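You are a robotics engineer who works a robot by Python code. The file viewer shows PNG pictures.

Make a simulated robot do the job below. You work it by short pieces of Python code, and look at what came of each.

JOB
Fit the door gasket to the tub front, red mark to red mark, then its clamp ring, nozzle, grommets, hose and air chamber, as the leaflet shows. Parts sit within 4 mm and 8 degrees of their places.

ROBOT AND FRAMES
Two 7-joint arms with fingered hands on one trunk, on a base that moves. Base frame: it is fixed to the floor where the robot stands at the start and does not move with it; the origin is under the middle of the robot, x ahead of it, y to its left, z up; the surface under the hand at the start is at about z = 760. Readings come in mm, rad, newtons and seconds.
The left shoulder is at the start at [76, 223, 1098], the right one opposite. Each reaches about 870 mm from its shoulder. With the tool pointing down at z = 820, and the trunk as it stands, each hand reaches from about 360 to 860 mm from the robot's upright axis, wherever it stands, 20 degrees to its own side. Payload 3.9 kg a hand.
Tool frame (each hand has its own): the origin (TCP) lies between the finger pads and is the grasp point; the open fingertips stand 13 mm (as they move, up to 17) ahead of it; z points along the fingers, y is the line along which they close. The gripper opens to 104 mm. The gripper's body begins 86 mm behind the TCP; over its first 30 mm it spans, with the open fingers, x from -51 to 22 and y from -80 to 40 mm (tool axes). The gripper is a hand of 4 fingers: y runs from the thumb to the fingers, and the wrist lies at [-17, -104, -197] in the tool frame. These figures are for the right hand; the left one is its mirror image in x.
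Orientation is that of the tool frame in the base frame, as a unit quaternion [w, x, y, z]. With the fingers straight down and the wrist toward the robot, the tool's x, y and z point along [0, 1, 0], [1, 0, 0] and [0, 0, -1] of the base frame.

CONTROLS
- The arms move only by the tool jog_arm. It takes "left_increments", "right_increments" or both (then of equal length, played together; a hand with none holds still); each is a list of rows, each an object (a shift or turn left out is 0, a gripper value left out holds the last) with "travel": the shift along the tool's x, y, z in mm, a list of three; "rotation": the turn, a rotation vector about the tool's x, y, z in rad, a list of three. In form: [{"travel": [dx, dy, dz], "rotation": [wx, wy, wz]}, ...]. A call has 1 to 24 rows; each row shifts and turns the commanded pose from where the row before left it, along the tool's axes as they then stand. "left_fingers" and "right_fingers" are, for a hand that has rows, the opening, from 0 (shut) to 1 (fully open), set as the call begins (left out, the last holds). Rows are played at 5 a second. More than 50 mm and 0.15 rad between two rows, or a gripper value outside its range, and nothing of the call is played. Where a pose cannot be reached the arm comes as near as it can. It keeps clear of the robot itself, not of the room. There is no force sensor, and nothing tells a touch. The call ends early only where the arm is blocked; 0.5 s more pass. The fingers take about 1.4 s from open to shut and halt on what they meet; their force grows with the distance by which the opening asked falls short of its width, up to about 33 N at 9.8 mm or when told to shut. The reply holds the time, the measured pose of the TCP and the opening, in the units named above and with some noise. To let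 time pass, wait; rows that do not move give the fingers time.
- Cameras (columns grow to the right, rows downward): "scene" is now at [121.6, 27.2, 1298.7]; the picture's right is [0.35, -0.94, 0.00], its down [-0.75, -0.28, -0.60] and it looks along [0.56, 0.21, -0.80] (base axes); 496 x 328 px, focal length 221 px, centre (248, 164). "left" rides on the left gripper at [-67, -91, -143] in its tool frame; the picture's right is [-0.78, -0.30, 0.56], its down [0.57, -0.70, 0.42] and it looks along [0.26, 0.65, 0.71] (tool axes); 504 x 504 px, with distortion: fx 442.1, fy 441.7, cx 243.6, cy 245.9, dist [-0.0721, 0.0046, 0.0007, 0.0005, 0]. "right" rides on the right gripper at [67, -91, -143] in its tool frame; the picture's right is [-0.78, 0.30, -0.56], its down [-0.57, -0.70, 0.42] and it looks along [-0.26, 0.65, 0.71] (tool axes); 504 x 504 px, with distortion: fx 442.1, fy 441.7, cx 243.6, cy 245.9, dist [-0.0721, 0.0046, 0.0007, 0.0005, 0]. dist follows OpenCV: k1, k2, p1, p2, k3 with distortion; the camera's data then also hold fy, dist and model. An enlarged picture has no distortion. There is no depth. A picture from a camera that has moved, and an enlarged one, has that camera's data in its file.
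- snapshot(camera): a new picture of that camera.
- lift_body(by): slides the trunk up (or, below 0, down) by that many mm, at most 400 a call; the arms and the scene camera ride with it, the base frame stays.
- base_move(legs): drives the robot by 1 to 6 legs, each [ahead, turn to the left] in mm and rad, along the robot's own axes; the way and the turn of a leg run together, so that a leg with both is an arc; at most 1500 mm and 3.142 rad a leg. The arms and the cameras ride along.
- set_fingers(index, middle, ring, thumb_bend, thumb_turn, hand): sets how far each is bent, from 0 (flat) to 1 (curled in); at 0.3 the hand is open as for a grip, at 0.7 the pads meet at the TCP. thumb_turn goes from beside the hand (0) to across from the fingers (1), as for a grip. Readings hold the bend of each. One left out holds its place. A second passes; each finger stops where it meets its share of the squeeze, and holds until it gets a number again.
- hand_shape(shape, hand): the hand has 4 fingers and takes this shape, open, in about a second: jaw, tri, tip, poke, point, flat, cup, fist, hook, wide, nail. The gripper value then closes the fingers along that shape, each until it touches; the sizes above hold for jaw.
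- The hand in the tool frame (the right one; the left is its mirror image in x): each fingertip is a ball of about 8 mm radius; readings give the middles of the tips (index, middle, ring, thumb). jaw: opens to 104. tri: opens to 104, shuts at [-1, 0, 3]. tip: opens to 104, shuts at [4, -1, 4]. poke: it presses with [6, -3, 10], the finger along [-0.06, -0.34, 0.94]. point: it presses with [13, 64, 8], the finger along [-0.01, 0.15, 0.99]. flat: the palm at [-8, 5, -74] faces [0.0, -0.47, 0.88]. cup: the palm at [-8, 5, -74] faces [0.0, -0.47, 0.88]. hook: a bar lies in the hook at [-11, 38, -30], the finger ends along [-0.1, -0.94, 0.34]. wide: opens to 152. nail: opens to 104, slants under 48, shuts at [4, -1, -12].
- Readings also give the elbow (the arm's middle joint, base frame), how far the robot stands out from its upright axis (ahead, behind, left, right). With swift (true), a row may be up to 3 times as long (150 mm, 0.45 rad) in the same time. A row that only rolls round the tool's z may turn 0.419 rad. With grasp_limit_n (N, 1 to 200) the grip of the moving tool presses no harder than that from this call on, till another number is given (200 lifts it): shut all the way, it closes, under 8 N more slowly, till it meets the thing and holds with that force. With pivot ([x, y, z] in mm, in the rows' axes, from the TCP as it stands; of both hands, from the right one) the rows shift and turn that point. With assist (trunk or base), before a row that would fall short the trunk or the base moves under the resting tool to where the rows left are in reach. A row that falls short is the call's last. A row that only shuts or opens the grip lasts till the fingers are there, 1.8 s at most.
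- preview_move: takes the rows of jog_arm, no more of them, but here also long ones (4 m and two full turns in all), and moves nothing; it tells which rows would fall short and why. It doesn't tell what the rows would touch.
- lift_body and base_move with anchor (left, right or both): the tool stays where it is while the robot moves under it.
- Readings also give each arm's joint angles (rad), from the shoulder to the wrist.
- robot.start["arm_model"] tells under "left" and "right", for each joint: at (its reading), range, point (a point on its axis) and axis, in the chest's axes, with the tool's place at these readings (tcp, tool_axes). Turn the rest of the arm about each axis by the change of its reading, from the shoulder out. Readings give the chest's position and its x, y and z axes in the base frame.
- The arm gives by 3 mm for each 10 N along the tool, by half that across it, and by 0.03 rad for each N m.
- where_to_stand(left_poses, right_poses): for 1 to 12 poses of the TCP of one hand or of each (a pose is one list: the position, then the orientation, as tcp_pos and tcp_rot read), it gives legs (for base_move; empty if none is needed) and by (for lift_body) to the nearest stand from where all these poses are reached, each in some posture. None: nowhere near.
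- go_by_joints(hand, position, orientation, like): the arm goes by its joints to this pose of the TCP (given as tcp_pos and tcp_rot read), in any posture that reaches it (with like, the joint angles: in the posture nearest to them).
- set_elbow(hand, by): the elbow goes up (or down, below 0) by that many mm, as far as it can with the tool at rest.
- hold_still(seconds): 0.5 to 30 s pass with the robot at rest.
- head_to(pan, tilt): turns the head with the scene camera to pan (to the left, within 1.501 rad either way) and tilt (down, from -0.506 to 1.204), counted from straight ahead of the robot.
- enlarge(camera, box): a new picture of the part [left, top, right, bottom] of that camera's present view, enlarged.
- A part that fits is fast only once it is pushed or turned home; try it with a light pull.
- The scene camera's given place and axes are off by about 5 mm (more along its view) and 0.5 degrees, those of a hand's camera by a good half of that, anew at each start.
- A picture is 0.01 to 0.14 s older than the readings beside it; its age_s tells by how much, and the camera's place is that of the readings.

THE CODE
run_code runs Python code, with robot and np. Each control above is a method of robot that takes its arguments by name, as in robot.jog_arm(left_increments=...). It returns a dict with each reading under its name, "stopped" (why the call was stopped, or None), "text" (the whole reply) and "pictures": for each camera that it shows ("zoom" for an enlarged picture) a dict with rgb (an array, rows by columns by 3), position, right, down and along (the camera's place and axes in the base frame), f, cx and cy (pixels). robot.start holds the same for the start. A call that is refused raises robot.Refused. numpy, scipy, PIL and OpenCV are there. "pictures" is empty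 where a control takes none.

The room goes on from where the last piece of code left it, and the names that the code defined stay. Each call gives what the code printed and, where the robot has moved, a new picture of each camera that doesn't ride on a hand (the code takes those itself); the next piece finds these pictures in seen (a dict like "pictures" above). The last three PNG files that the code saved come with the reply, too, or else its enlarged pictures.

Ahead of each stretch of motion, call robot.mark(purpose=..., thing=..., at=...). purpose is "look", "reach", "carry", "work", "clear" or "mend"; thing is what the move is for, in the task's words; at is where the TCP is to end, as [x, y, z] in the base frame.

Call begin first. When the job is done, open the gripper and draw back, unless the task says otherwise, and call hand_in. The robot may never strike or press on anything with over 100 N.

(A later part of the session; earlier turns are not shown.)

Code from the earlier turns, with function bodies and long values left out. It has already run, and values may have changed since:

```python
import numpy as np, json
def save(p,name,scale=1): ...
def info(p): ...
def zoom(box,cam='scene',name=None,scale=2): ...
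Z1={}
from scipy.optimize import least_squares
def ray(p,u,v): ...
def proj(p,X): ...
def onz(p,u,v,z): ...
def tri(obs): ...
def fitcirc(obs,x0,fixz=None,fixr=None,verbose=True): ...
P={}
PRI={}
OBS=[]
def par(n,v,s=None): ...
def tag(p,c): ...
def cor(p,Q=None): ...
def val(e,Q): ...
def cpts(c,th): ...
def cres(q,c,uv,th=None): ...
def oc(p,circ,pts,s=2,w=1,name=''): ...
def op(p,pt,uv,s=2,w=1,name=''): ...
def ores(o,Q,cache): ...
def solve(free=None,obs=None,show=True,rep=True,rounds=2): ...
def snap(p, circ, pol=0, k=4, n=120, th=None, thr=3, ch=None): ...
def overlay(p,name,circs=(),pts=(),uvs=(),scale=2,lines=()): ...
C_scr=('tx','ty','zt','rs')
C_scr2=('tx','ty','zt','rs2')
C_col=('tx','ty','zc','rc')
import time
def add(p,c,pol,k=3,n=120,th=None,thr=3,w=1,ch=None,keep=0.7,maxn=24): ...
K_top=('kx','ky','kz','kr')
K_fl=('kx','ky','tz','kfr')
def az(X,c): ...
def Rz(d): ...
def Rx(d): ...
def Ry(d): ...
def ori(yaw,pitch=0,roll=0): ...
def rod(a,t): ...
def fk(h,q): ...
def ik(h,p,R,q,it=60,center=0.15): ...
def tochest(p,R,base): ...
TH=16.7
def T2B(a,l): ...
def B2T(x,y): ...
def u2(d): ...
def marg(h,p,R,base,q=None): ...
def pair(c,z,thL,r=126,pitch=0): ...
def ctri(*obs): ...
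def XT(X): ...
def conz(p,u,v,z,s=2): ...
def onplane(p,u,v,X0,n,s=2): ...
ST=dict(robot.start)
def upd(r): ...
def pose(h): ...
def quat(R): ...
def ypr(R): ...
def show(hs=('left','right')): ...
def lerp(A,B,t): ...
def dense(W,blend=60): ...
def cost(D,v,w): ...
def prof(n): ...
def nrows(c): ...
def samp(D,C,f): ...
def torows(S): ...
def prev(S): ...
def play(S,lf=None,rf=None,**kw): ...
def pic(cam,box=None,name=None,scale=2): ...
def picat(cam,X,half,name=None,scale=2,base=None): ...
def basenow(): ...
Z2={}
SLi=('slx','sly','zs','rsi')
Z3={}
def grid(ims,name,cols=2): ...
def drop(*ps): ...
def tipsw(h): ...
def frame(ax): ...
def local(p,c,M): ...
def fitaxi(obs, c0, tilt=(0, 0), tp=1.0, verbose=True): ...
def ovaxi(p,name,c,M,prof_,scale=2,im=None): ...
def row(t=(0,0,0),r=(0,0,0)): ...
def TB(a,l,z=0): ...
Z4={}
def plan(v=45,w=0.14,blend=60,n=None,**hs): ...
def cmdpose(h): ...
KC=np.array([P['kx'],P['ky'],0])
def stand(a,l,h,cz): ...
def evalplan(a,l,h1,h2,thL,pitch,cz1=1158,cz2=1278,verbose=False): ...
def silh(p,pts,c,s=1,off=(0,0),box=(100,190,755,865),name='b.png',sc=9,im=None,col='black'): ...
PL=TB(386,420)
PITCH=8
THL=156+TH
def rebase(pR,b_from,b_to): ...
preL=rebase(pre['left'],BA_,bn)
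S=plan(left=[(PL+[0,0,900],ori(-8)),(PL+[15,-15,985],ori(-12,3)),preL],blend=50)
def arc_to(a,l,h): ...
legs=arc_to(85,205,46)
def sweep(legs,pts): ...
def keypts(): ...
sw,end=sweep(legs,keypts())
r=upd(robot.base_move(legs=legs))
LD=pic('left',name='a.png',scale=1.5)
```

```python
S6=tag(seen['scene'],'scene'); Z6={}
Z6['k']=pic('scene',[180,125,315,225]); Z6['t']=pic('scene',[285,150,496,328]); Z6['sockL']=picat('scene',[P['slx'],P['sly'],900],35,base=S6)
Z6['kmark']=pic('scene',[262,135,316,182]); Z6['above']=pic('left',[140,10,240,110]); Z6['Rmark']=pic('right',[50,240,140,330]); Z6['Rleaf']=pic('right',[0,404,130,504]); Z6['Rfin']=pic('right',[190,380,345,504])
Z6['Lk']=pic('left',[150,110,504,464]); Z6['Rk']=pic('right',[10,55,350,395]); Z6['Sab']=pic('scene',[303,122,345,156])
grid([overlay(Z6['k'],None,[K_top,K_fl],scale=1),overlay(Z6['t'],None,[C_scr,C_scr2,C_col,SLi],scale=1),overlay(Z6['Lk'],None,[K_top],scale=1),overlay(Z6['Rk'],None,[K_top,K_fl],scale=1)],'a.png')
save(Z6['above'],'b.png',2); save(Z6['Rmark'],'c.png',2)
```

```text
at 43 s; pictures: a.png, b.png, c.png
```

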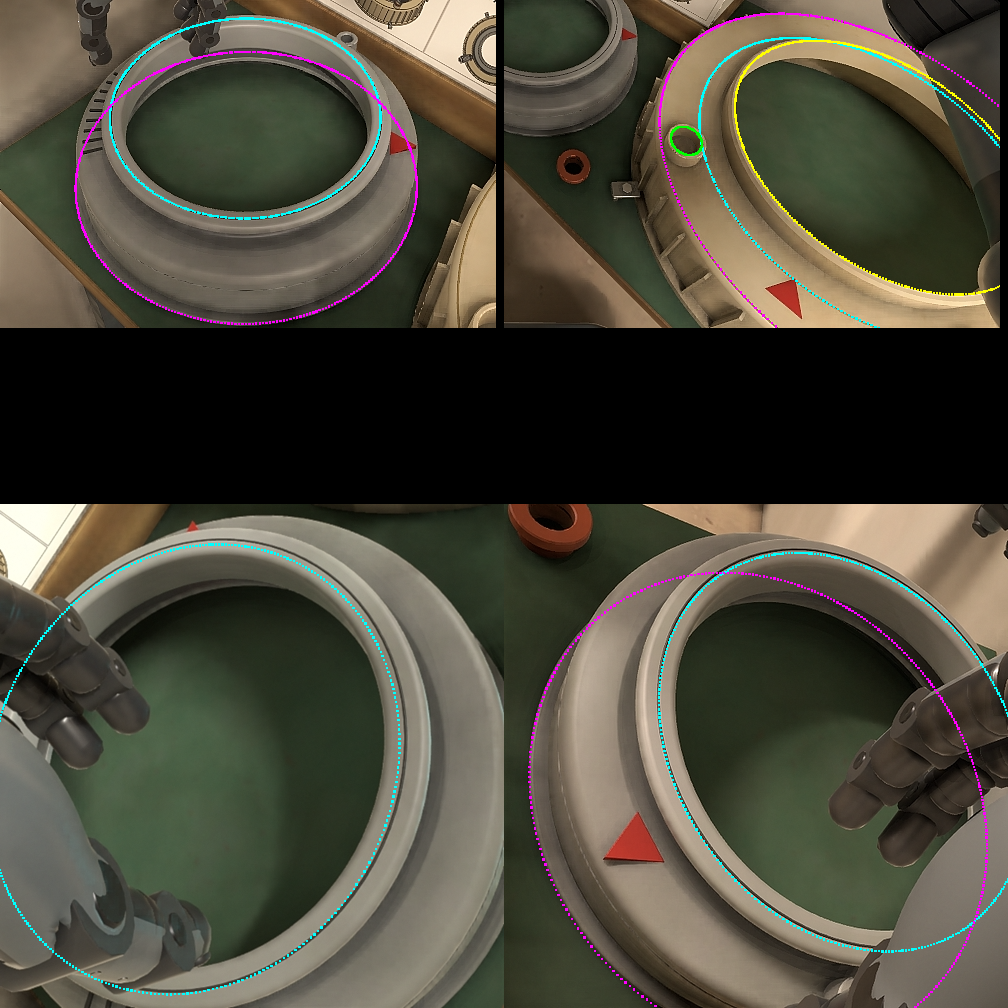

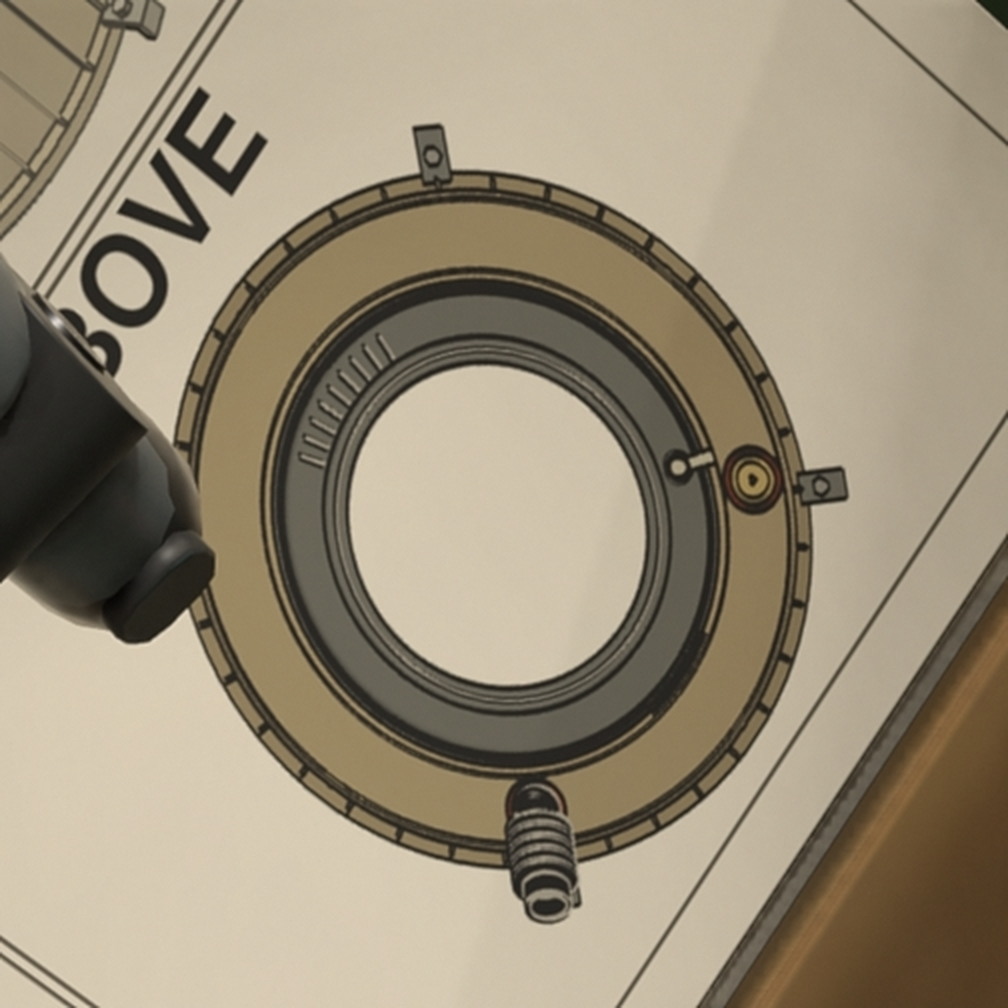

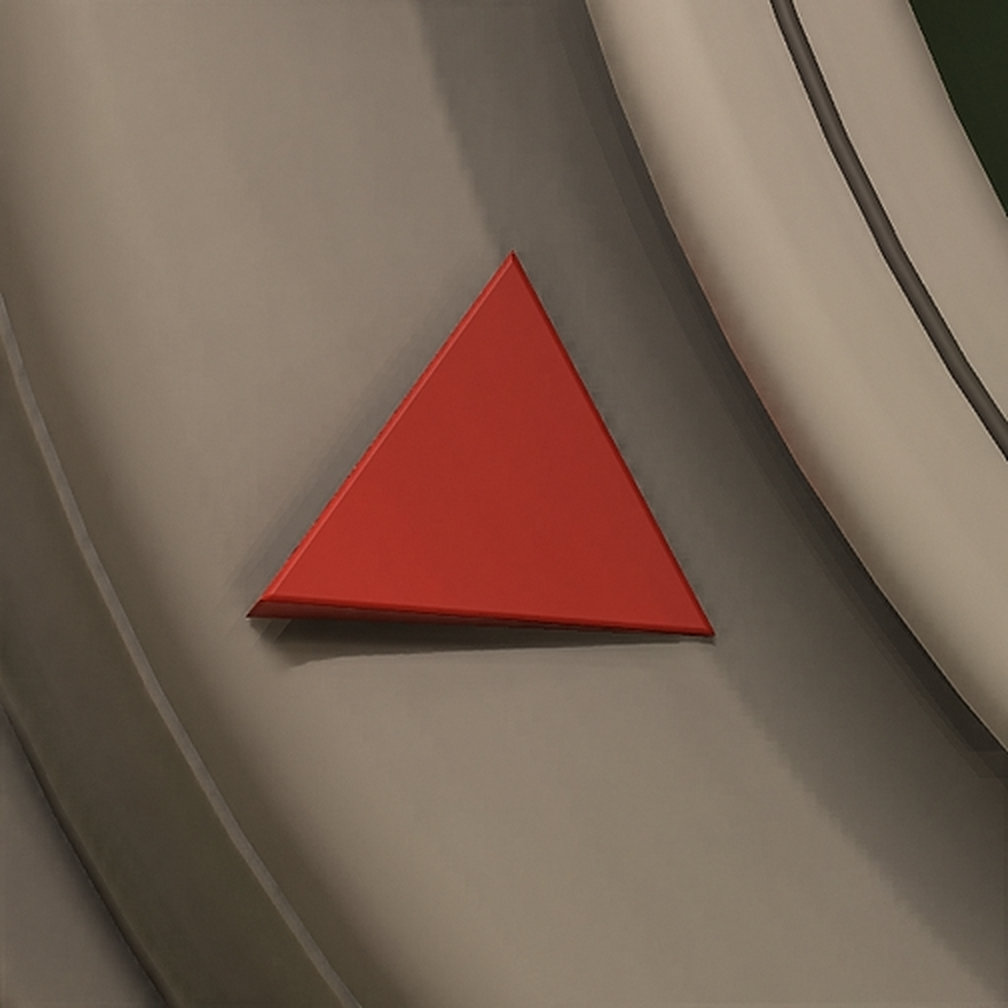

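```python
STOPS={}
def stopid(p):
    if 'sid' not in p:
        for k,(c,x) in STOPS.items():
            if c==p['cam'] and np.linalg.norm(x-p['position'])<0.25: p['sid']=k; break
        else:
            k=f'S{len(STOPS)}'; STOPS[k]=(p['cam'],np.array(p['position'],float)); p['sid']=k
            for i in range(3): par(f'{k}_t{i}',0,0.6); par(f'{k}_r{i}',0,0.0012)
    return p['sid']
def cor(p,Q=None):
    k=stopid(p); Q=P if Q is None else Q; c=p['cam']
    if 'M' not in p:
        U,_,Vt=np.linalg.svd(np.stack([p['right'],p['down'],p['along']],1).astype(float)); p['M']=U@Vt
    M=p['M']; w=np.array([Q[f'{c}_r{i}']+Q.get(f'{k}_r{i}',0) for i in range(3)]); n=np.linalg.norm(w)+1e-12
    M2=M@rod(w/n,n)
    q={a:p[a] for a in('f','cx','cy','fy','dist') if a in p}
    q['position']=np.array(p['position'],float)+M@np.array([Q[f'{c}_t{i}']+Q.get(f'{k}_t{i}',0) for i in range(3)])
    q['right'],q['down'],q['along']=M2.T
    return q
import re, functools
@functools.lru_cache(None)
def comp(e): return compile(e,'','eval')
GL={'np':np,'cosd':lambda d:np.cos(np.radians(d)),'sind':lambda d:np.sin(np.radians(d))}
def val(e,Q): return eval(comp(e),GL,Q) if isinstance(e,str) else e
def deps(o):
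    c=o['p']['cam']; k=stopid(o['p']); d={f'{a}_{t}{i}' for a in(c,k) for t in 'tr' for i in range(3)}
    for e in o['e']:
        if isinstance(e,str): d|={n for n in comp(e).co_names if n in P}
    return d
def solve(free=None,obs=None,show=True,rep=True,rounds=5,only=None):
    obs=OBS if obs is None else obs; D=[deps(o) for o in obs]; used=set().union(*D)
    names=[n for n in (P if free is None else free) if n in used]; ix={n:i for i,n in enumerate(names)}
    isr=[bool(re.search(r'_r[012]$',n)) for n in names]
    for it in range(rounds):
        H=np.zeros((len(names),)*2); g=np.zeros(len(names))
        for o,d in zip(obs,D):
            d=[n for n in d if n in ix]
            if not d: continue
            o.pop('th',None); r0=ores(o,P,{})
            if o['k']=='c': o['th']=o['_th']
            w=o['w']/0.35*min(1,np.sqrt(8/len(o['uv']))); J=[]
            for n in d:
                h=1e-5 if isr[ix[n]] else 1e-2; v=P[n]; P[n]=v+h; J.append((ores(o,P,{})-r0)/h); P[n]=v
            J=np.array(J).T*w; rr=r0*w; ww=1/np.sqrt(1+(r0/0.6)**2); I=[ix[n] for n in d]
            H[np.ix_(I,I)]+=J.T@(J*ww[:,None]); g[I]+=J.T@(rr*ww)
        for n,i in ix.items():
            if n in PRI: H[i,i]+=1/PRI[n][1]**2; g[i]+=(P[n]-PRI[n][0])/PRI[n][1]**2
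            else: H[i,i]+=1/100**2
        C=np.linalg.inv(H); dx=-C@g
        for n,i in ix.items(): P[n]+=float(dx[i])
    sd=np.sqrt(np.diag(C))
    if show: print(', '.join((f'{n}={P[n]:.4f}±{sd[i]:.4f}' if isr[i] else f'{n}={P[n]:.1f}±{sd[i]:.1f}') for n,i in ix.items() if not re.match(r'S\d+_',n) and (only is None or re.match(only,n))))
    if rep:
        for o in obs:
            o.pop('th',None); r=ores(o,P,{})
            if rep=='all' or np.sqrt((r**2).mean())>0.6: print(o['p']['cam'],o['p']['sid'],o['name'],len(r),'rms %.2f mean %.2f'%(np.sqrt((r**2).mean()),r.mean()))
OBS[:]=[o for o in OBS if o['e']!=K_fl and not(o['e']==SLi and o['p'] is Z1['Lt2']) and not(o['p'] is Z3['s'] and o['e']==C_scr2) and o['p'] is not Z4['g']]
uu=[add(Z6['k'],K_top,'d',k=4,thr=2),add(Z6['Lk'],K_top,'d',k=7,thr=2),add(Z6['Rk'],K_top,'d',k=7,thr=2)]
add(Z6['t'],C_scr,'d',k=3,thr=1.2,th=(100,220)); add(Z6['t'],C_scr2,'d',k=3,thr=1.2,th=(100,200)); add(Z6['t'],C_col,1,k=3,thr=5,th=(60,250)); us=add(Z6['sockL'],SLi,1,k=8,n=40,thr=1.5)
t0=time.time(); solve(); print(time.time()-t0)
grid([overlay(Z6['k'],None,[K_top],uvs=uu[:1],scale=1),overlay(Z6['sockL'],None,[SLi],uvs=[us],scale=1),overlay(Z6['Lk'],None,[K_top],uvs=uu[1:2],scale=1),overlay(Z6['Rk'],None,[K_top],uvs=uu[2:],scale=1)],'a.png')
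save(Z6['kmark'],'b.png',2)
print({k:(v[0],np.round([P[f'{k}_t{i}'] for i in range(3)],1).tolist(),np.round([P[f'{k}_r{i}']*1000 for i in range(3)],1).tolist()) for k,v in STOPS.items()})
```

```text
scene_t0=4.5±0.7, scene_r0=-0.0034±0.0008, scene_t1=2.7±1.1, scene_r1=-0.0077±0.0010, scene_t2=4.2±1.3, scene_r2=0.0011±0.0010, left_t0=0.3±1.0, left_r0=-0.0043±0.0018, left_t1=1.5±0.9, left_r1=-0.0009±0.0018, left_t2=-3.3±1.4, left_r2=-0.0031±0.0021, right_t0=0.5±1.0, right_r0=0.0010±0.0013, right_t1=-0.1±0.8, right_r1=-0.0009±0.0012, right_t2=-4.7±1.2, right_r2=0.0017±0.0013, tz=760.5±1.9, tx=529.5±0.5, ty=323.4±0.5, zt=880.4±1.6, rs=182.0±0.2, rs2=231.9±0.3, zc=914.5±1.6, rc=149.0±0.2, slx=351.7±0.5, sly=431.4±0.5, srx=440.7±0.6, sry=135.0±0.5, zs=903.3±1.6, rsi=18.0±0.1, rso=22.2±0.2, g1x=585.2±0.6, g1y=350.9±0.5, g2x=491.6±0.5, g2y=338.9±0.5, zg=785.0±1.6, rgi=13.4±0.0, h1x=806.8±1.7, h1y=113.4±0.8, h1z=789.5±1.9, h2x=750.5±1.5, h2y=96.4±0.7, h3x=827.8±1.8, h3y=-161.7±1.1, kx=322.5±0.7, ky=734.0±0.7, kz=856.4±1.7, kr=126.6±0.2, wx=584.4±2.5, wy=-134.9±2.7, wz=785.4±4.5, wr=170.8±1.9, g3x=506.5±0.8, g3y=366.1±0.9
3.712521553039551
{'S0': ('scene', [-0.0, -0.1, 0.1], [-0.0, -0.3, -0.2]), 'S1': ('left', [-0.3, 0.2, 0.5], [-0.5, -0.5, 0.2]), 'S2': ('right', [-0.1, -0.0, 0.3], [-0.2, -0.2, -0.1]), 'S3': ('scene', [0.3, 0.2, -0.1], [-0.0, -0.3, 0.4]), 'S4': ('right', [-0.2, 0.0, 0.0], [0.0, -0.4, -0.3]), 'S5': ('scene', [-0.0, -0.1, 0.1], [-0.2, 0.1, 0.1]), 'S6': ('left', [-0.1, -0.3, -0.3], [0.3, -0.2, -0.1]), 'S7': ('scene', [-0.2, 0.1, -0.1], [0.2, 0.4, -0.3]), 'S8': ('right', [-0.0, -0.2, -0.3], [0.8, 0.7, 0.5]), 'S9': ('right', [-0.2, 0.3, 0.0], [-0.2, -0.2, 0.0]), 'S10': ('scene', [-0.2, -0.0, 0.0], [-0.0, -0.7, 0.0]), 'S11': ('left', [0.5, -0.1, -0.2], [0.0, 0.7, -0.4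]), 'S12': ('scene', [0.2, -0.0, 0.0], [0.0, 0.7, 0.0]), 'S13': ('right', [0.5, -0.1, -0.1], [-0.3, -0.0, 0.0]), 'S14': ('left', [-0.1, 0.2, -0.0], [-0.2, -0.0, 0.0])}
at 43 s; pictures: a.png, b.png
```

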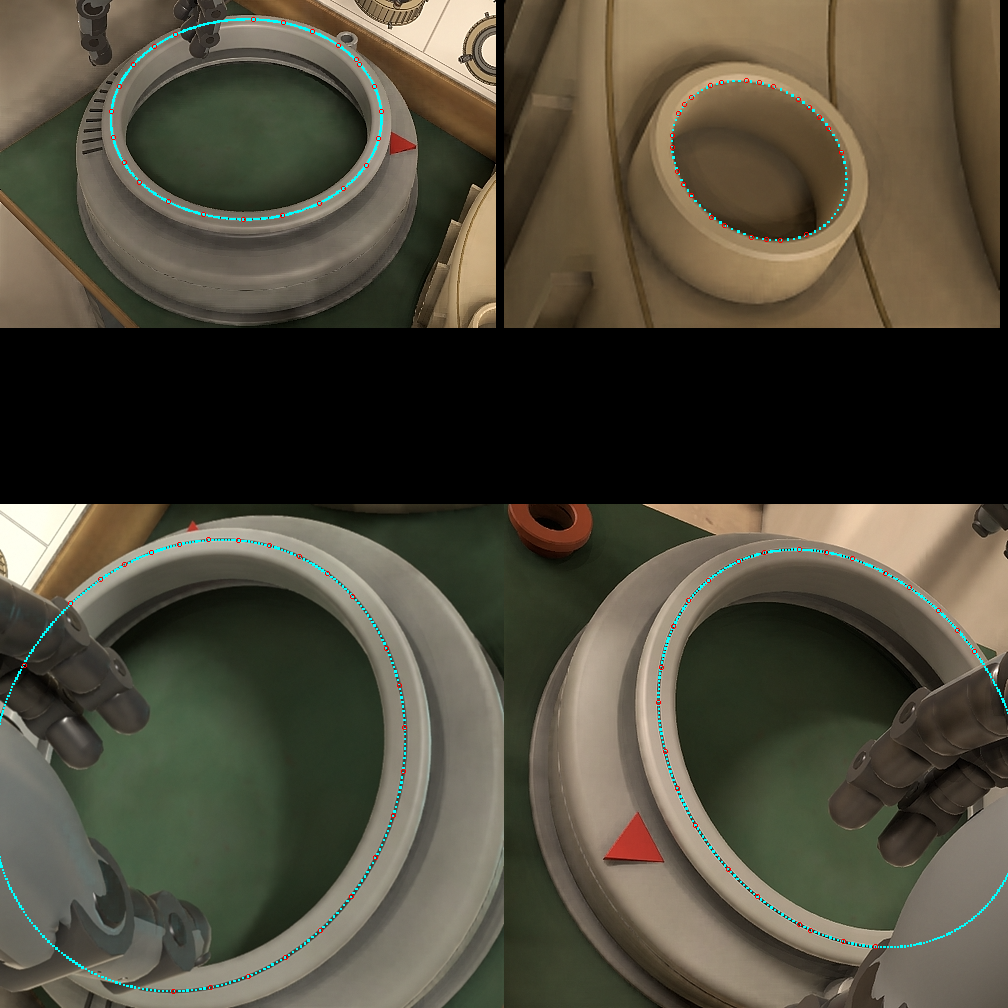

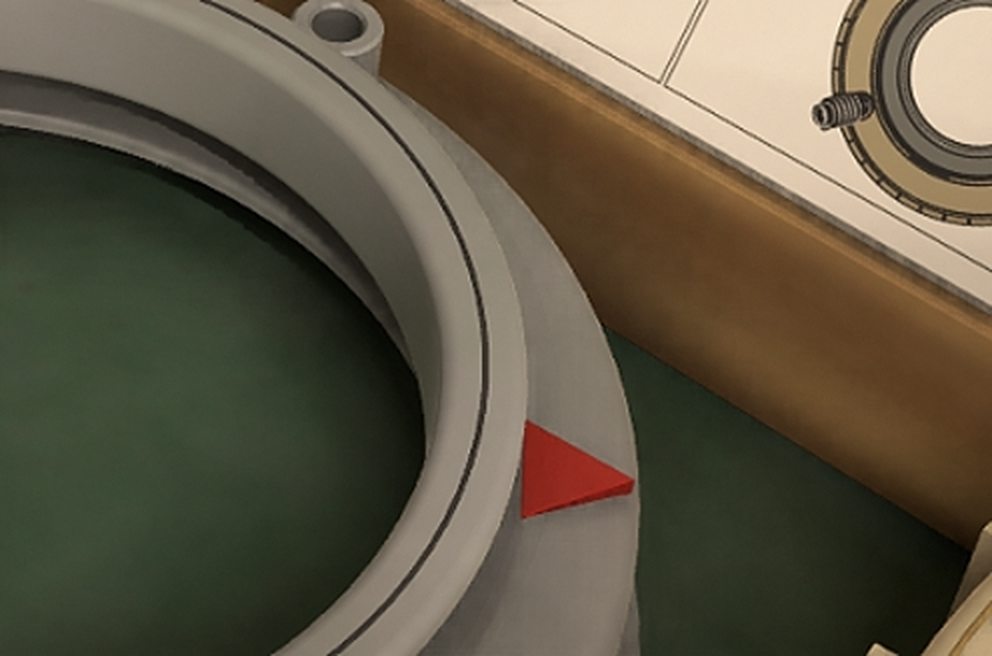

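```python
kc=(P['kx'],P['ky']); tc=(P['tx'],P['ty']); KC=np.array([*kc,0]); TC=np.array([*tc,0])
for a_,b_ in [((262,599),(634,480)),((513,251),(523,517)),((713,635),(527,420))]:
    X,e=ctri((Z6['Rmark'],*a_),(Z6['kmark'],*b_)); print(np.round(az(X,kc),1),X[2].round(1),e)
X,e=ctri((Z6['kmark'],337,24),(Z2['kmark'],245,121)); print('boss',np.round(az(X,kc),1),X[2].round(1),e)
for z in(842,846,850): print(z,np.round(az(conz(Z6['kmark'],337,24,z),kc),1))
print('tub mark',[np.round(az(conz(Z1['mark'],u,v,P['zt']+.5),tc),1) for u,v in [(333,309),(582,207),(601,445)]])
print('sockets',az((P['slx'],P['sly']),tc),az((P['srx'],P['sry']),tc))
print('ribs',[np.round(az(conz(LD,u,v,826,1.5),kc),1) for u,v in [(514,748),(316,711)]])
```

```text
[-38.3 163.1] 829.1 [0.12, 0.12]
[-44.3 139.6] 829.4 [0.13, 0.13]
[-32.4 139.6] 829.1 [0.18, 0.18]
boss [ 17.  153.3] 842.7 [0.01, 0.01]
842 [ 17.2 154. ]
846 [ 16.2 150.2]
850 [ 15.2 146.5]
tub mark [array([-168.1,  210.5]), array([-163.1,  180.5]), array([-158.2,  210.4])]
sockets (148.74319089076124, 207.98253132062607) (-115.24933882680075, 208.30182411516344)
ribs [array([161.5, 158. ]), array([121.7, 157.4])]
at 43 s; pictures: none, as the robot has not moved
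```

```python
DTH=-124.85; THL=157+TH; RG=126.5
bn=basenow()
def rot_about(pr,c0,c1,d,dz=0):
    return {h:(Rz(d)@(p_-c0)+c1+[0,0,dz],Rz(d)@R_) for h,(p_,R_) in pr.items()}
G0=pair(KC,845.5,THL,r=RG,pitch=PITCH)
for dh,lift in [(-60,120),(-64,120),(-60,170)]:
    b2=(bn[0],bn[1],bn[2]+dh,bn[3]+lift)
    c1=Rz(dh)@(KC-[bn[0],bn[1],0])+[bn[0],bn[1],0]
    seq=[rot_about(G0,KC,KC,0,40),G0,rot_about(G0,KC,KC,0,170-lift)]
    rows={h:[cmdpose(h)]+[s[h] for s in seq] for h in G0} if dh==-60 and lift==120 else {h:[rows[h][0]]+[s[h] for s in seq] for h in G0}
    for t in np.linspace(0,1,9)[1:]:
        s=rot_about(G0,KC,c1+(TC-c1)*t,dh+(DTH-dh)*t,170)
        for h in G0: rows[h].append(rebase(s[h],b2,bn))
    s=rot_about(G0,KC,TC,DTH,110)
    for h in G0: rows[h].append(rebase(s[h],b2,bn))
    print(dh,lift,robot.preview_move(**{h+'_increments':torows(rows[h]) for h in rows})['text'].split('left fingertips')[0])
```

```text
-60 120 every row is in reach

-64 120 every row is in reach

-60 170 every row is in reach
at 43 s; pictures: scene
```

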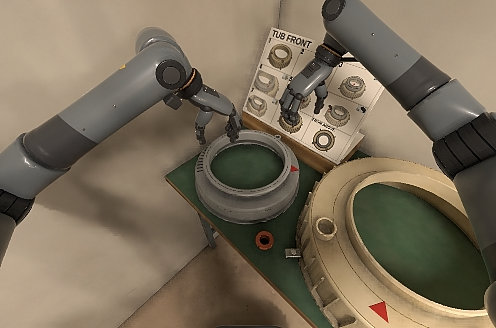

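```python
robot.mark(purpose='reach',thing='door gasket',at=[float(x) for x in G0['left'][0]])
a=rot_about(G0,KC,KC,0,70); b=rot_about(G0,KC,KC,0,30)
S=plan(left=[a['left'],b['left']],right=[a['right'],b['right']],v=28,blend=25)
play(S,lf=0.52,rf=0.52)
print([XT(p_).round() for p_ in keypts()])
for h in('left','right'): print(h,[np.round([*az(t,kc),t[2]],1).tolist() for t in tipsw(h)])
LE=pic('left'); RE=pic('right')
overlay(LE,'a.png',[K_top],scale=1.5); overlay(RE,'b.png',[K_top],scale=1.5)
```

```text
left at [196.3 748.  875.3] miss [-0.42  0.13 -0.2 ] rot miss deg [-0.3  -0.19 -0.1 ] w 53.9 q [0.681, 0.904, -0.681, 1.939, 1.276, -1.283, -0.241]
right at [449.7 718.8 874.2] miss [ 1.51 -1.31 -1.3 ] rot miss deg [ 0.05  0.12 -0.12] w 54.4 q [1.15, 0.534, -0.808, 1.016, 1.616, -1.595, -1.375]
[array([403., 660., 875.]), array([ 340.,  707., 1084.]), array([  -9.,  676., 1032.]), array([637., 559., 874.]), array([ 714.,  545., 1084.]), array([ 552.,  231., 1087.])]
left [[179.6, 93.8, 866.7], [167.2, 93.3, 866.4], [154.1, 98.4, 870.4], [173.6, 163.6, 876.8]]
right [[-13.4, 94.9, 864.9], [-0.1, 94.1, 865.6], [12.6, 99.1, 868.4], [-6.8, 164.2, 875.8]]
at 45 s; pictures: scene, a.png, b.png
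```

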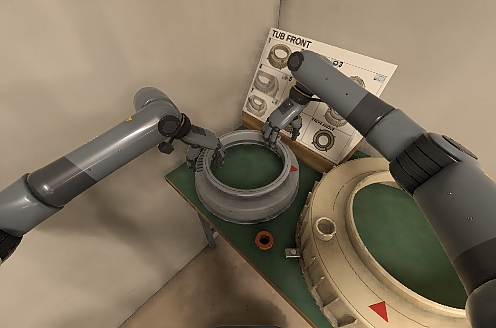

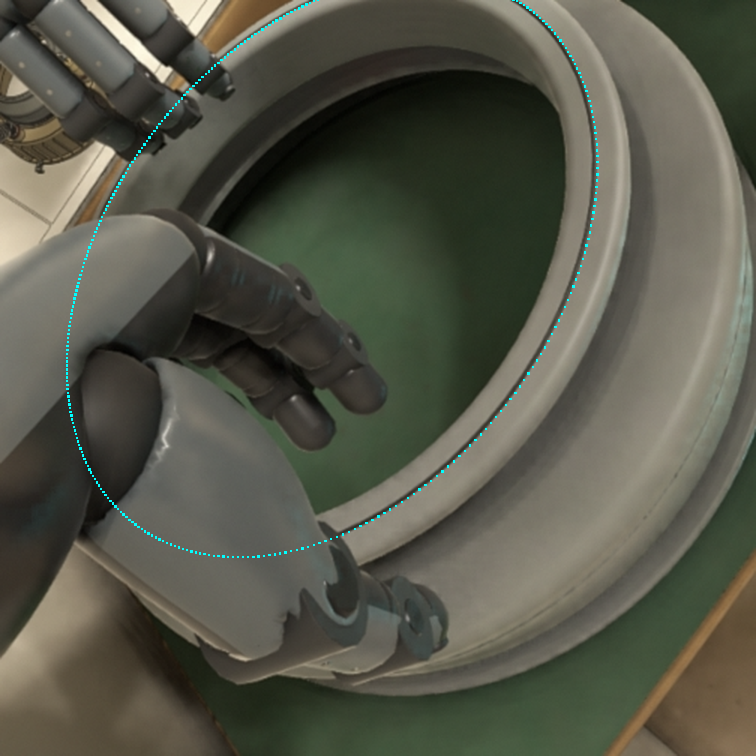

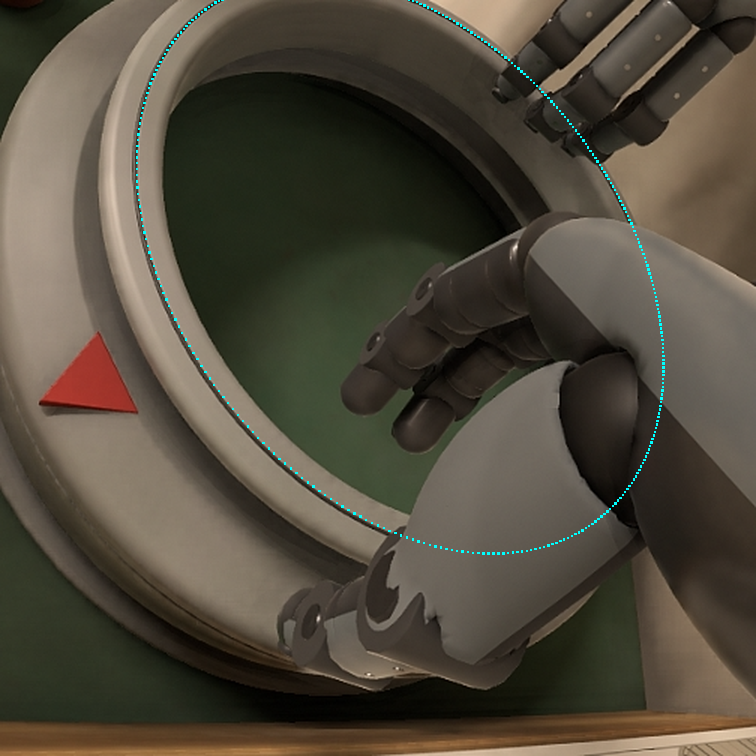

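```python
add(LE,K_top,'d',k=4,thr=2,th=(195,340),n=50); add(RE,K_top,'d',k=4,thr=2,th=(195,340),n=50)
solve(only='k|t[xyz]|z',rounds=3)
kc=(P['kx'],P['ky']); KC=np.array([*kc,0]); tc=(P['tx'],P['ty']); TC=np.array([*tc,0])
G0=pair(KC,844.8,THL,r=125.5,pitch=PITCH)
play(plan(left=[G0['left']],right=[G0['right']],v=12))
r=upd(robot.jog_arm(left_increments=[row()],right_increments=[row()],left_fingers=0.0,right_fingers=0.0,grasp_limit_n=200))
show()
for h in('left','right'): print(h,[np.round([*az(t,kc),t[2]],1).tolist() for t in tipsw(h)],ST[h+'_fingertips'])
LF=pic('left'); RF=pic('right')
overlay(LF,'a.png',[K_top],scale=1.5); overlay(RF,'b.png',[K_top],scale=1.5)
q=pic('scene',[180,120,320,225]); overlay(q,'c.png',[K_top])
```

```text
tz=760.6±1.9, tx=529.7±0.5, ty=323.4±0.5, zt=880.4±1.6, zc=914.4±1.5, zs=903.3±1.6, zg=785.0±1.6, kx=322.9±0.6, ky=734.1±0.6, kz=856.3±1.6, kr=126.6±0.2
left at [198.7 748.2 843.4] miss [ 0.51  0.32 -1.4 ] rot miss deg [-0.3  -0.19 -0.1 ] w 53.9 q [0.649, 0.878, -0.717, 1.901, 1.23, -1.234, -0.267]
right at [448.3 720.9 843.4] miss [ 0.62  0.57 -1.4 ] rot miss deg [ 0.05  0.11 -0.2 ] w 54.4 q [1.127, 0.494, -0.824, 0.958, 1.59, -1.555, -1.419]
left [197.4 749.4 844. ] ypr [-6.59  7.22 -0.17] w 14.6 q [0.642, 0.883, -0.71, 1.908, 1.237, -1.227, -0.276] elbow [-203.1, 638.8, 1022.5]
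right [448.1 721.2 843.5] ypr [173.58   7.3   -0.09] w 14.7 q [1.126, 0.496, -0.819, 0.958, 1.597, -1.557, -1.426] elbow [456.2, 383.7, 1076.2]
base [30.3, 217.9, 1.05] chest [33.2, 214.7, 1155.8] t 48.8
left [[177.1, 111.1, 838.1], [167.1, 111.3, 838.8], [156.5, 109.6, 840.9], [173.0, 139.1, 843.1]] [[-7.9, 16.2, 3.9], [11.5, 16.4, 3.1], [31.1, 21.8, 0.3], [0.3, -12.4, 2.5]]
right [[-9.9, 111.3, 837.8], [-0.3, 110.7, 837.4], [10.6, 110.8, 840.7], [-5.7, 137.9, 843.3]] [[8.0, 15.3, 3.8], [-10.7, 16.4, 4.1], [-31.3, 20.1, 0.3], [-0.5, -11.9, 1.7]]
at 49 s; pictures: scene, a.png, b.png, c.png
```

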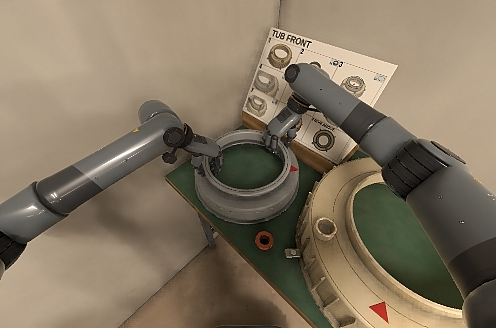

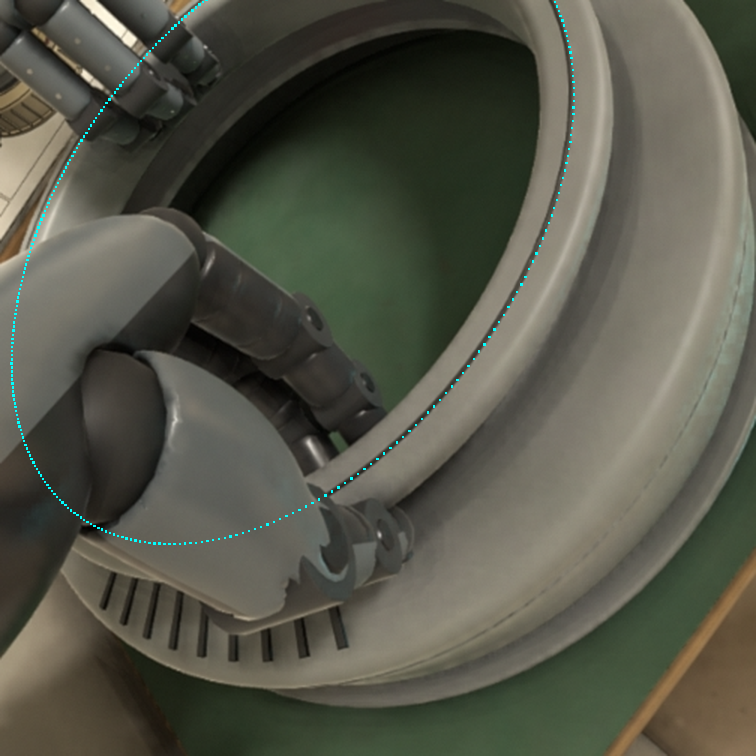

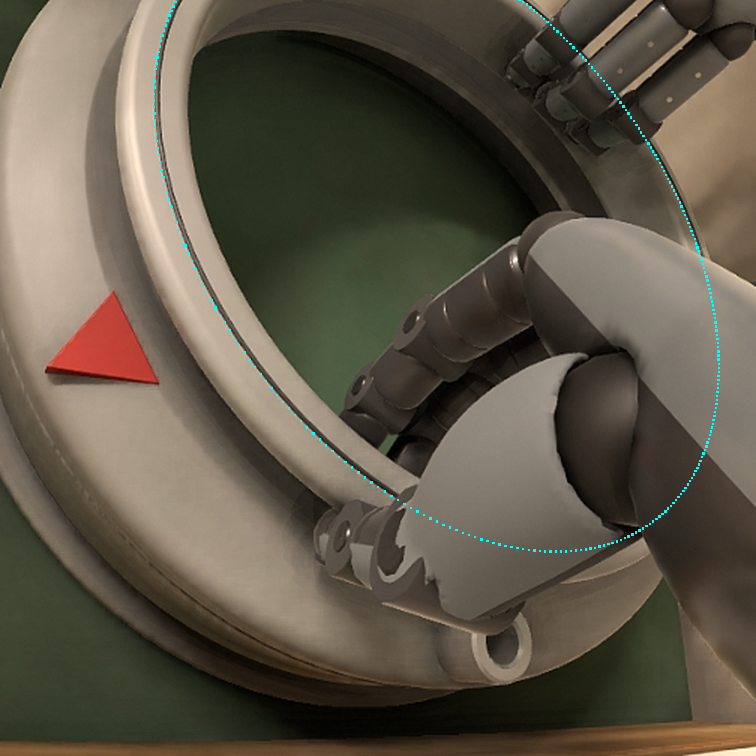

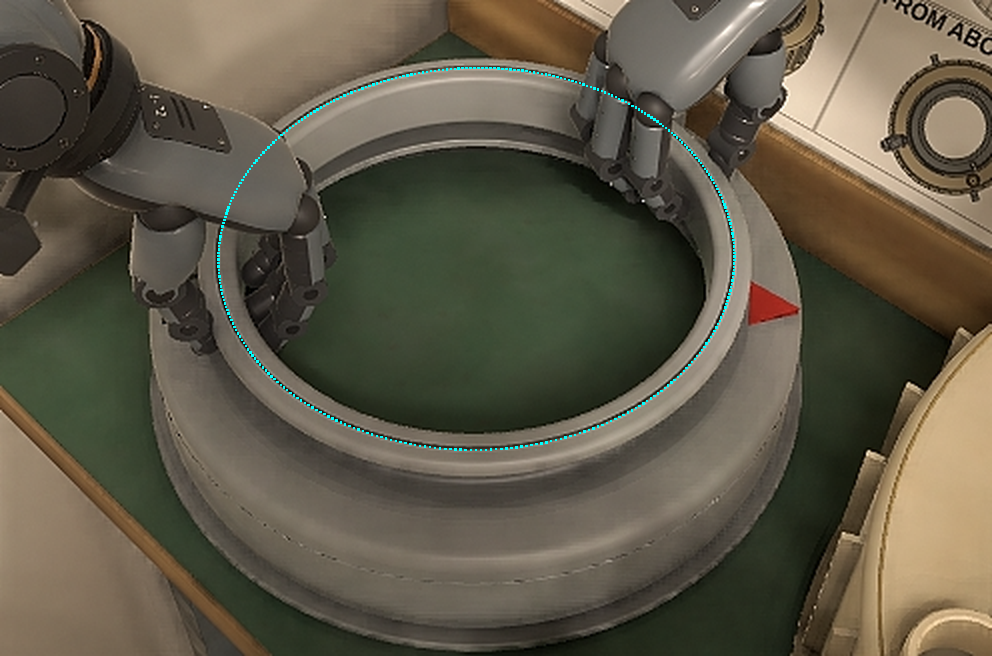

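```python
def rigid(c,steps,v=35,w=0.10,blend=30,hs=('left','right')):
    # steps: list of (shift, rotation matrix) about centre c, cumulative
    C0={h:cmdpose(h) for h in hs}; c=np.array(c,float)
    D=dense([(c,np.eye(3))]+[(c+np.array(s,float),M) for s,M in steps],blend)
    Dh={h:[(M@(C0[h][0]-c)+x,M@C0[h][1]) for x,M in D] for h in hs}
    Cs=[np.diff(cost(Dh[h],v,w)) for h in hs]; C=np.r_[0,np.cumsum(np.max(Cs,0))]; n=nrows(C[-1])
    Sx=[samp(D,C,f) for f in prof(n)]
    return {h:[(M@(C0[h][0]-c)+x,M@C0[h][1]) for x,M in Sx] for h in hs}
I3=np.eye(3)
robot.mark(purpose='carry',thing='door gasket',at=[float(x) for x in rot_about(G0,KC,TC,DTH,120)['left'][0]])
play(rigid(KC+[0,0,845],[((0,0,15),I3),(TB(-8,-4,52),I3)],v=13,blend=10))
def gasketfit(c0,M0=None,pics=None,k=6,tp=1.0,views=None):
    # fit the top seam circle of the held gasket in several cameras
    c=np.array(c0,float); M=I3 if M0 is None else M0
    for kk in (k,3):
        obs=[]
        for p_ in pics:
            q=local(p_,c,M); fake=dict(q); fake.update(rgb=p_['rgb'],cam='id',sid='id',M=np.stack([q['right'],q['down'],q['along']],1))
            U=snap(fake,(0,0,0,P['kr']),'d',k=kk,n=180,thr=2.5)
            if len(U)>5:
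                r_,t=cres(q,(0,0,0,P['kr']),U); A=np.stack([np.ones_like(t),np.cos(t),np.sin(t)],1)
                s=least_squares(lambda x:np.r_[A@x-r_,0.05*x],np.zeros(3),loss='cauchy',f_scale=0.15); U=U[np.abs(A@s.x-r_)<0.5]
                obs.append((p_,0,P['kr'],U,1))
        c,M=fitaxi(obs,c,tilt=M[:2,2]/M[2,2],tp=tp,verbose=kk==3)
    print([len(o[3]) for o in obs]); return c,M
for i in range(3): P[f'id_t{i}']=0.; P[f'id_r{i}']=0.
LG=pic('left'); RG_=pic('right'); SG=pic('scene',[175,105,320,225])
c,M=gasketfit(KC+TB(-8,-4,P['kz']+51),pics=[LG,RG_,SG],k=7)
KP=[(0,P['kr']),(-95.5,176)]
ovaxi(SG,'a.png',c,M,KP); grid([ovaxi(LG,None,c,M,KP,1),ovaxi(RG_,None,c,M,KP,1)],'b.png')
print(ST['left_fingertips'],ST['right_fingertips'])
```

```text
left at [191.5 741.3 897.2] miss [ 0.1  -0.06  0.47] rot miss deg [-0.26 -0.76 -0.27] w 14.5 q [0.679, 0.934, -0.639, 1.995, 1.307, -1.311, -0.215]
right at [442.6 714.  895. ] miss [ 1.97 -0.06 -1.59] rot miss deg [-0.02  0.68 -0.13] w 14.6 q [1.148, 0.583, -0.803, 1.115, 1.655, -1.611, -1.311]
centre [316.55 726.66 910.56] tilt deg x,y [ 0.1  -0.02] rms 0.42
[27, 58, 155]
[[-7.9, 16.2, 3.9], [11.5, 16.4, 3.1], [31.1, 21.8, 0.3], [0.3, -12.4, 2.5]] [[8.0, 15.3, 3.8], [-11.4, 17.2, 3.2], [-30.8, 19.7, -0.4], [-0.5, -11.9, 1.7]]
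at 51 s; pictures: scene, a.png, b.png
```

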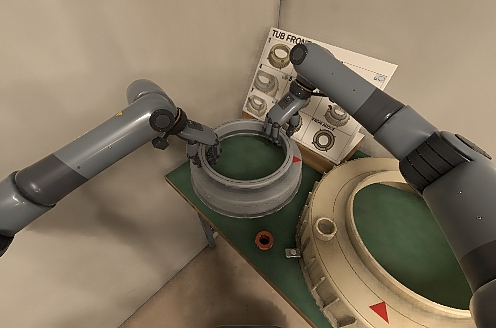

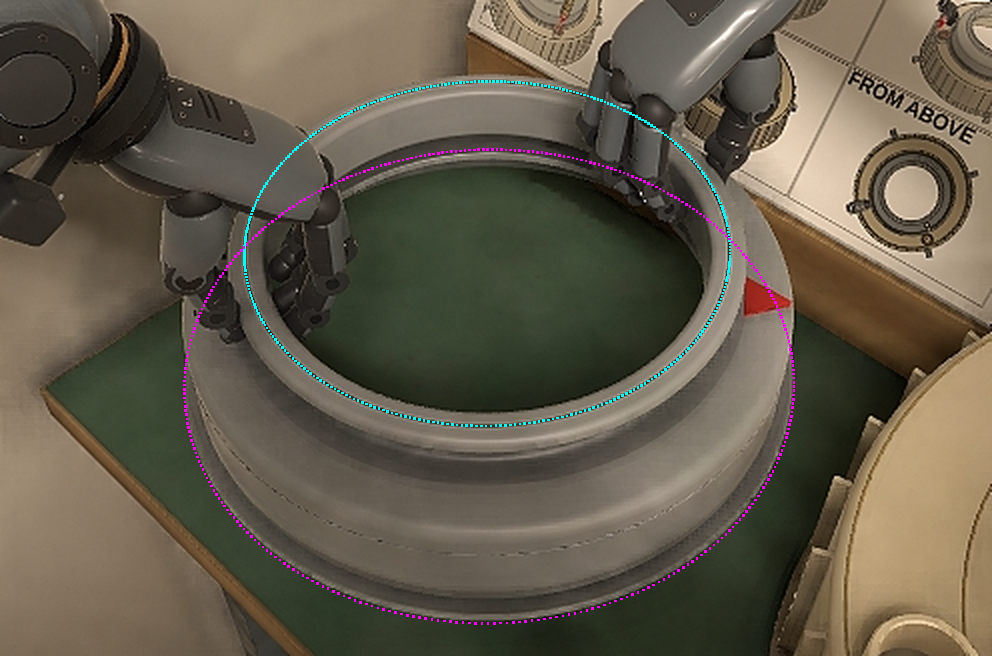

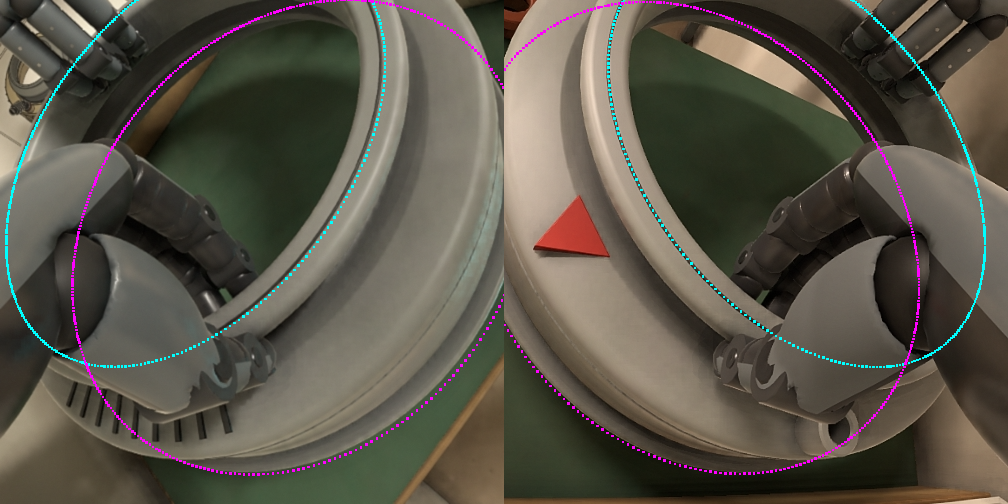

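```python
q=pic('scene',[255,15,420,175],'a.png')
```

```text
at 51 s; pictures: a.png
```

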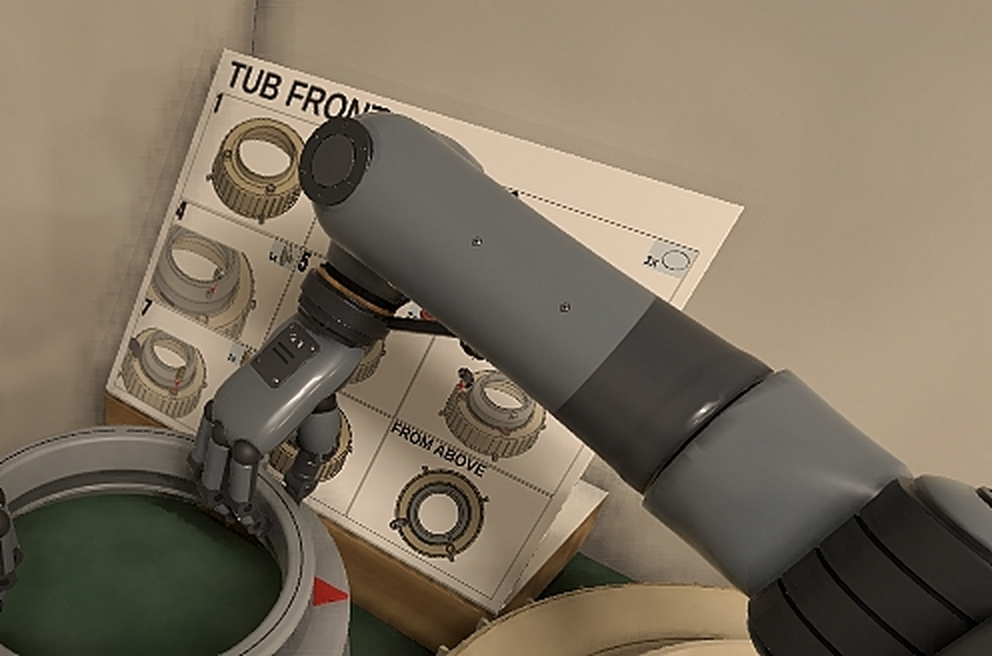

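```python
LTR,e1=ctri((q,744,207),(Z1['leaf'],788,110)); LTL,e2=ctri((q,225,49),(Z2['leaf'],175,28)); LBL,e3=ctri((q,105,388),(Z2['leaf'],193,517))
print(XT(LTR),e1,XT(LTL),e2,XT(LBL),e3); LBR=LTR+LBL-LTL; print(XT(LBR),proj(cor(q),LBR)*2)
LEAF=np.array([LTR+(LTL-LTR)*u+(LBR-LTR)*v for u in np.linspace(0,1,30) for v in np.linspace(0,1,30)])
def clear(cen,zb):
    d=LEAF-np.r_[cen[:2],zb]; r_=np.hypot(d[:,0],d[:,1]); dz=np.maximum(0,np.maximum(-d[:,2],d[:,2]-96)); return np.hypot(np.maximum(r_-176,0),dz).min()
bx=np.array([*basenow()[:2],0]); b0=az(c,bx); print(b0,az(TC,bx),basenow())
for D in (582,520,500):
    for zb in (940,960): print(D,zb,min(clear(bx+D*u2(b_),zb) for b_ in np.linspace(b0[0],0,40)).round())
# preview: draw in and turn part way, base turn, rest of the turn
def gseq(D,d1,dh,lift,up):
    C0={h:cmdpose(h) for h in('left','right')}; c0=np.r_[c[:2],0]; bn=basenow(); b1=(bn[0],bn[1],bn[2],bn[3]+lift); b2=(bn[0],bn[1],bn[2]+dh,bn[3]+lift)
    cA=bx+D*u2(b0[0]); rows={h:[C0[h]] for h in C0}
    for t in np.linspace(0,1,5)[1:]:
        s=rot_about(C0,c0,c0+(cA-c0)*t,d1*t,lift+up*t)
        for h in C0: rows[h].append(rebase(s[h],b1,bn))
    cB=bx+D*u2(b0[0]+dh)
    for t in np.linspace(0,1,7)[1:]:
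        s=rot_about(C0,c0,cB+(TC-cB)*t,d1+dh+(DTH-d1-dh)*t,lift+up)
        for h in C0: rows[h].append(rebase(s[h],b2,bn))
    s=rot_about(C0,c0,TC,DTH,60)
    for h in C0: rows[h].append(rebase(s[h],b2,bn))
    print(D,d1,dh,lift,up,robot.preview_move(**{h+'_increments':torows(rows[h]) for h in rows})['text'].split('left fingertips')[0])
gseq(500,-28,-60,135,0); gseq(500,-28,-56,135,0); gseq(500,-28,-53,135,0)
```

```text
[ 856.53  396.97 1096.5 ] [0.2, 0.2] [ 855.49  814.42 1096.61] [0.2, 0.2] [708.48 818.34 835.99] [0.1, 0.1]
[709.52 400.89 835.88] [[494.29 609.66]]
(61.04226278023018, 585.229597668901) (12.355837131437198, 508.2405718799052) (33.2, 214.6, 60.23024457558355, 1155.4)
582 940 0.0
582 960 0.0
520 940 8.0
520 960 17.0
500 940 26.0
500 960 35.0
500 -28 -60 135 0 every row is in reach

500 -28 -56 135 0 every row is in reach

500 -28 -53 135 0 every row is in reach
at 51 s; pictures: scene
```

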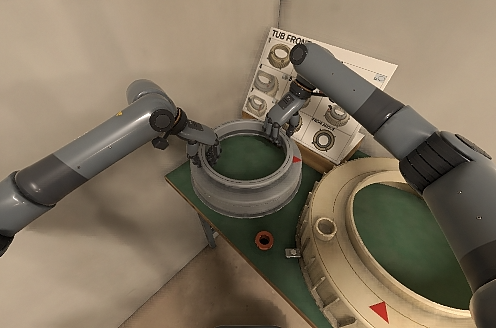

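```python
pl0={h:pose(h) for h in('left','right')}; cg=c.copy()
REL={h:(pl0[h][1].T@(cg-pl0[h][0]),pl0[h][1].T@M) for h in pl0}; YAW0=az(pl0['left'][0],pl0['right'][0])[0]
def held():
    cs=[pose(h)[0]+pose(h)[1]@REL[h][0] for h in REL]; return (cs[0]+cs[1])/2
def turned(): return (az(pose('left')[0],pose('right')[0])[0]-YAW0+180)%360-180
upd(robot.lift_body(by=135)); print(held(),turned())
c0=held(); bx=np.array([*basenow()[:2],0]); cA=bx+497*u2(az(c0,bx)[0])+[0,0,1047]
S=rigid(c0,[(cA-c0,Rz(-28))],v=30,w=0.09)
r=prev(S)
if 'fall short' not in r['text']:
    play(S); print(held(),turned(),[XT(p_).round() for p_ in keypts()])
    SG=pic('scene',[150,110,350,280]); c,M=gasketfit(held(),pics=[pic('left'),pic('right'),SG],k=7); ovaxi(SG,'a.png',c,M,KP)
    D,zb=az(c,bx)[1],c[2]-96; print(D,zb,min(clear(bx+D*u2(b_),zb) for b_ in np.linspace(b0[0],0,40)).round())
```

```text
[ 315.95  727.08 1044.77] -0.2257400451806859
8 rows: every row is in reach
left fingertips at the last pose, as now bent (base frame): [[179.0, 707.0, 1028.0], [190.0, 723.0, 1029.0], [205.0, 736.0, 1031.0], [161.0, 729.0, 1033.0]]
right fingertips at the last pose, as now bent (base frame): [[361.0, 582.0, 1028.0], [371.0, 598.0, 1028.0], [379.0, 617.0, 1031.0], [388.0, 574.0, 1033.0]]
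left at [ 170.7  723.7 1034.4] miss [0.22 1.64 0.42] rot miss deg [-0.41 -0.16 -0.24] w 13.9 q [0.721, 0.942, -0.621, 1.95, 1.567, -1.45, -0.709]
right at [ 376.3  580.  1032.1] miss [-1.4  -0.59 -1.47] rot miss deg [ 0.53  0.63 -0.05] w 14.4 q [0.7, 1.038, -0.684, 2.1, 1.511, -1.304, -0.476]
[ 272.61  651.12 1047.38] -28.745934077224575 [array([ 371.,  644., 1034.]), array([ 337.,  715., 1243.]), array([ -10.,  682., 1183.]), array([ 527.,  447., 1032.]), array([ 589.,  397., 1241.]), array([ 574.,   46., 1195.])]
centre [ 273.86  651.2  1047.73] tilt deg x,y [ 0.26 -0.48] rms 0.34
[52, 60, 152]
497.4653487210205 951.7271091211344 33.0
at 55 s; pictures: scene, a.png
```

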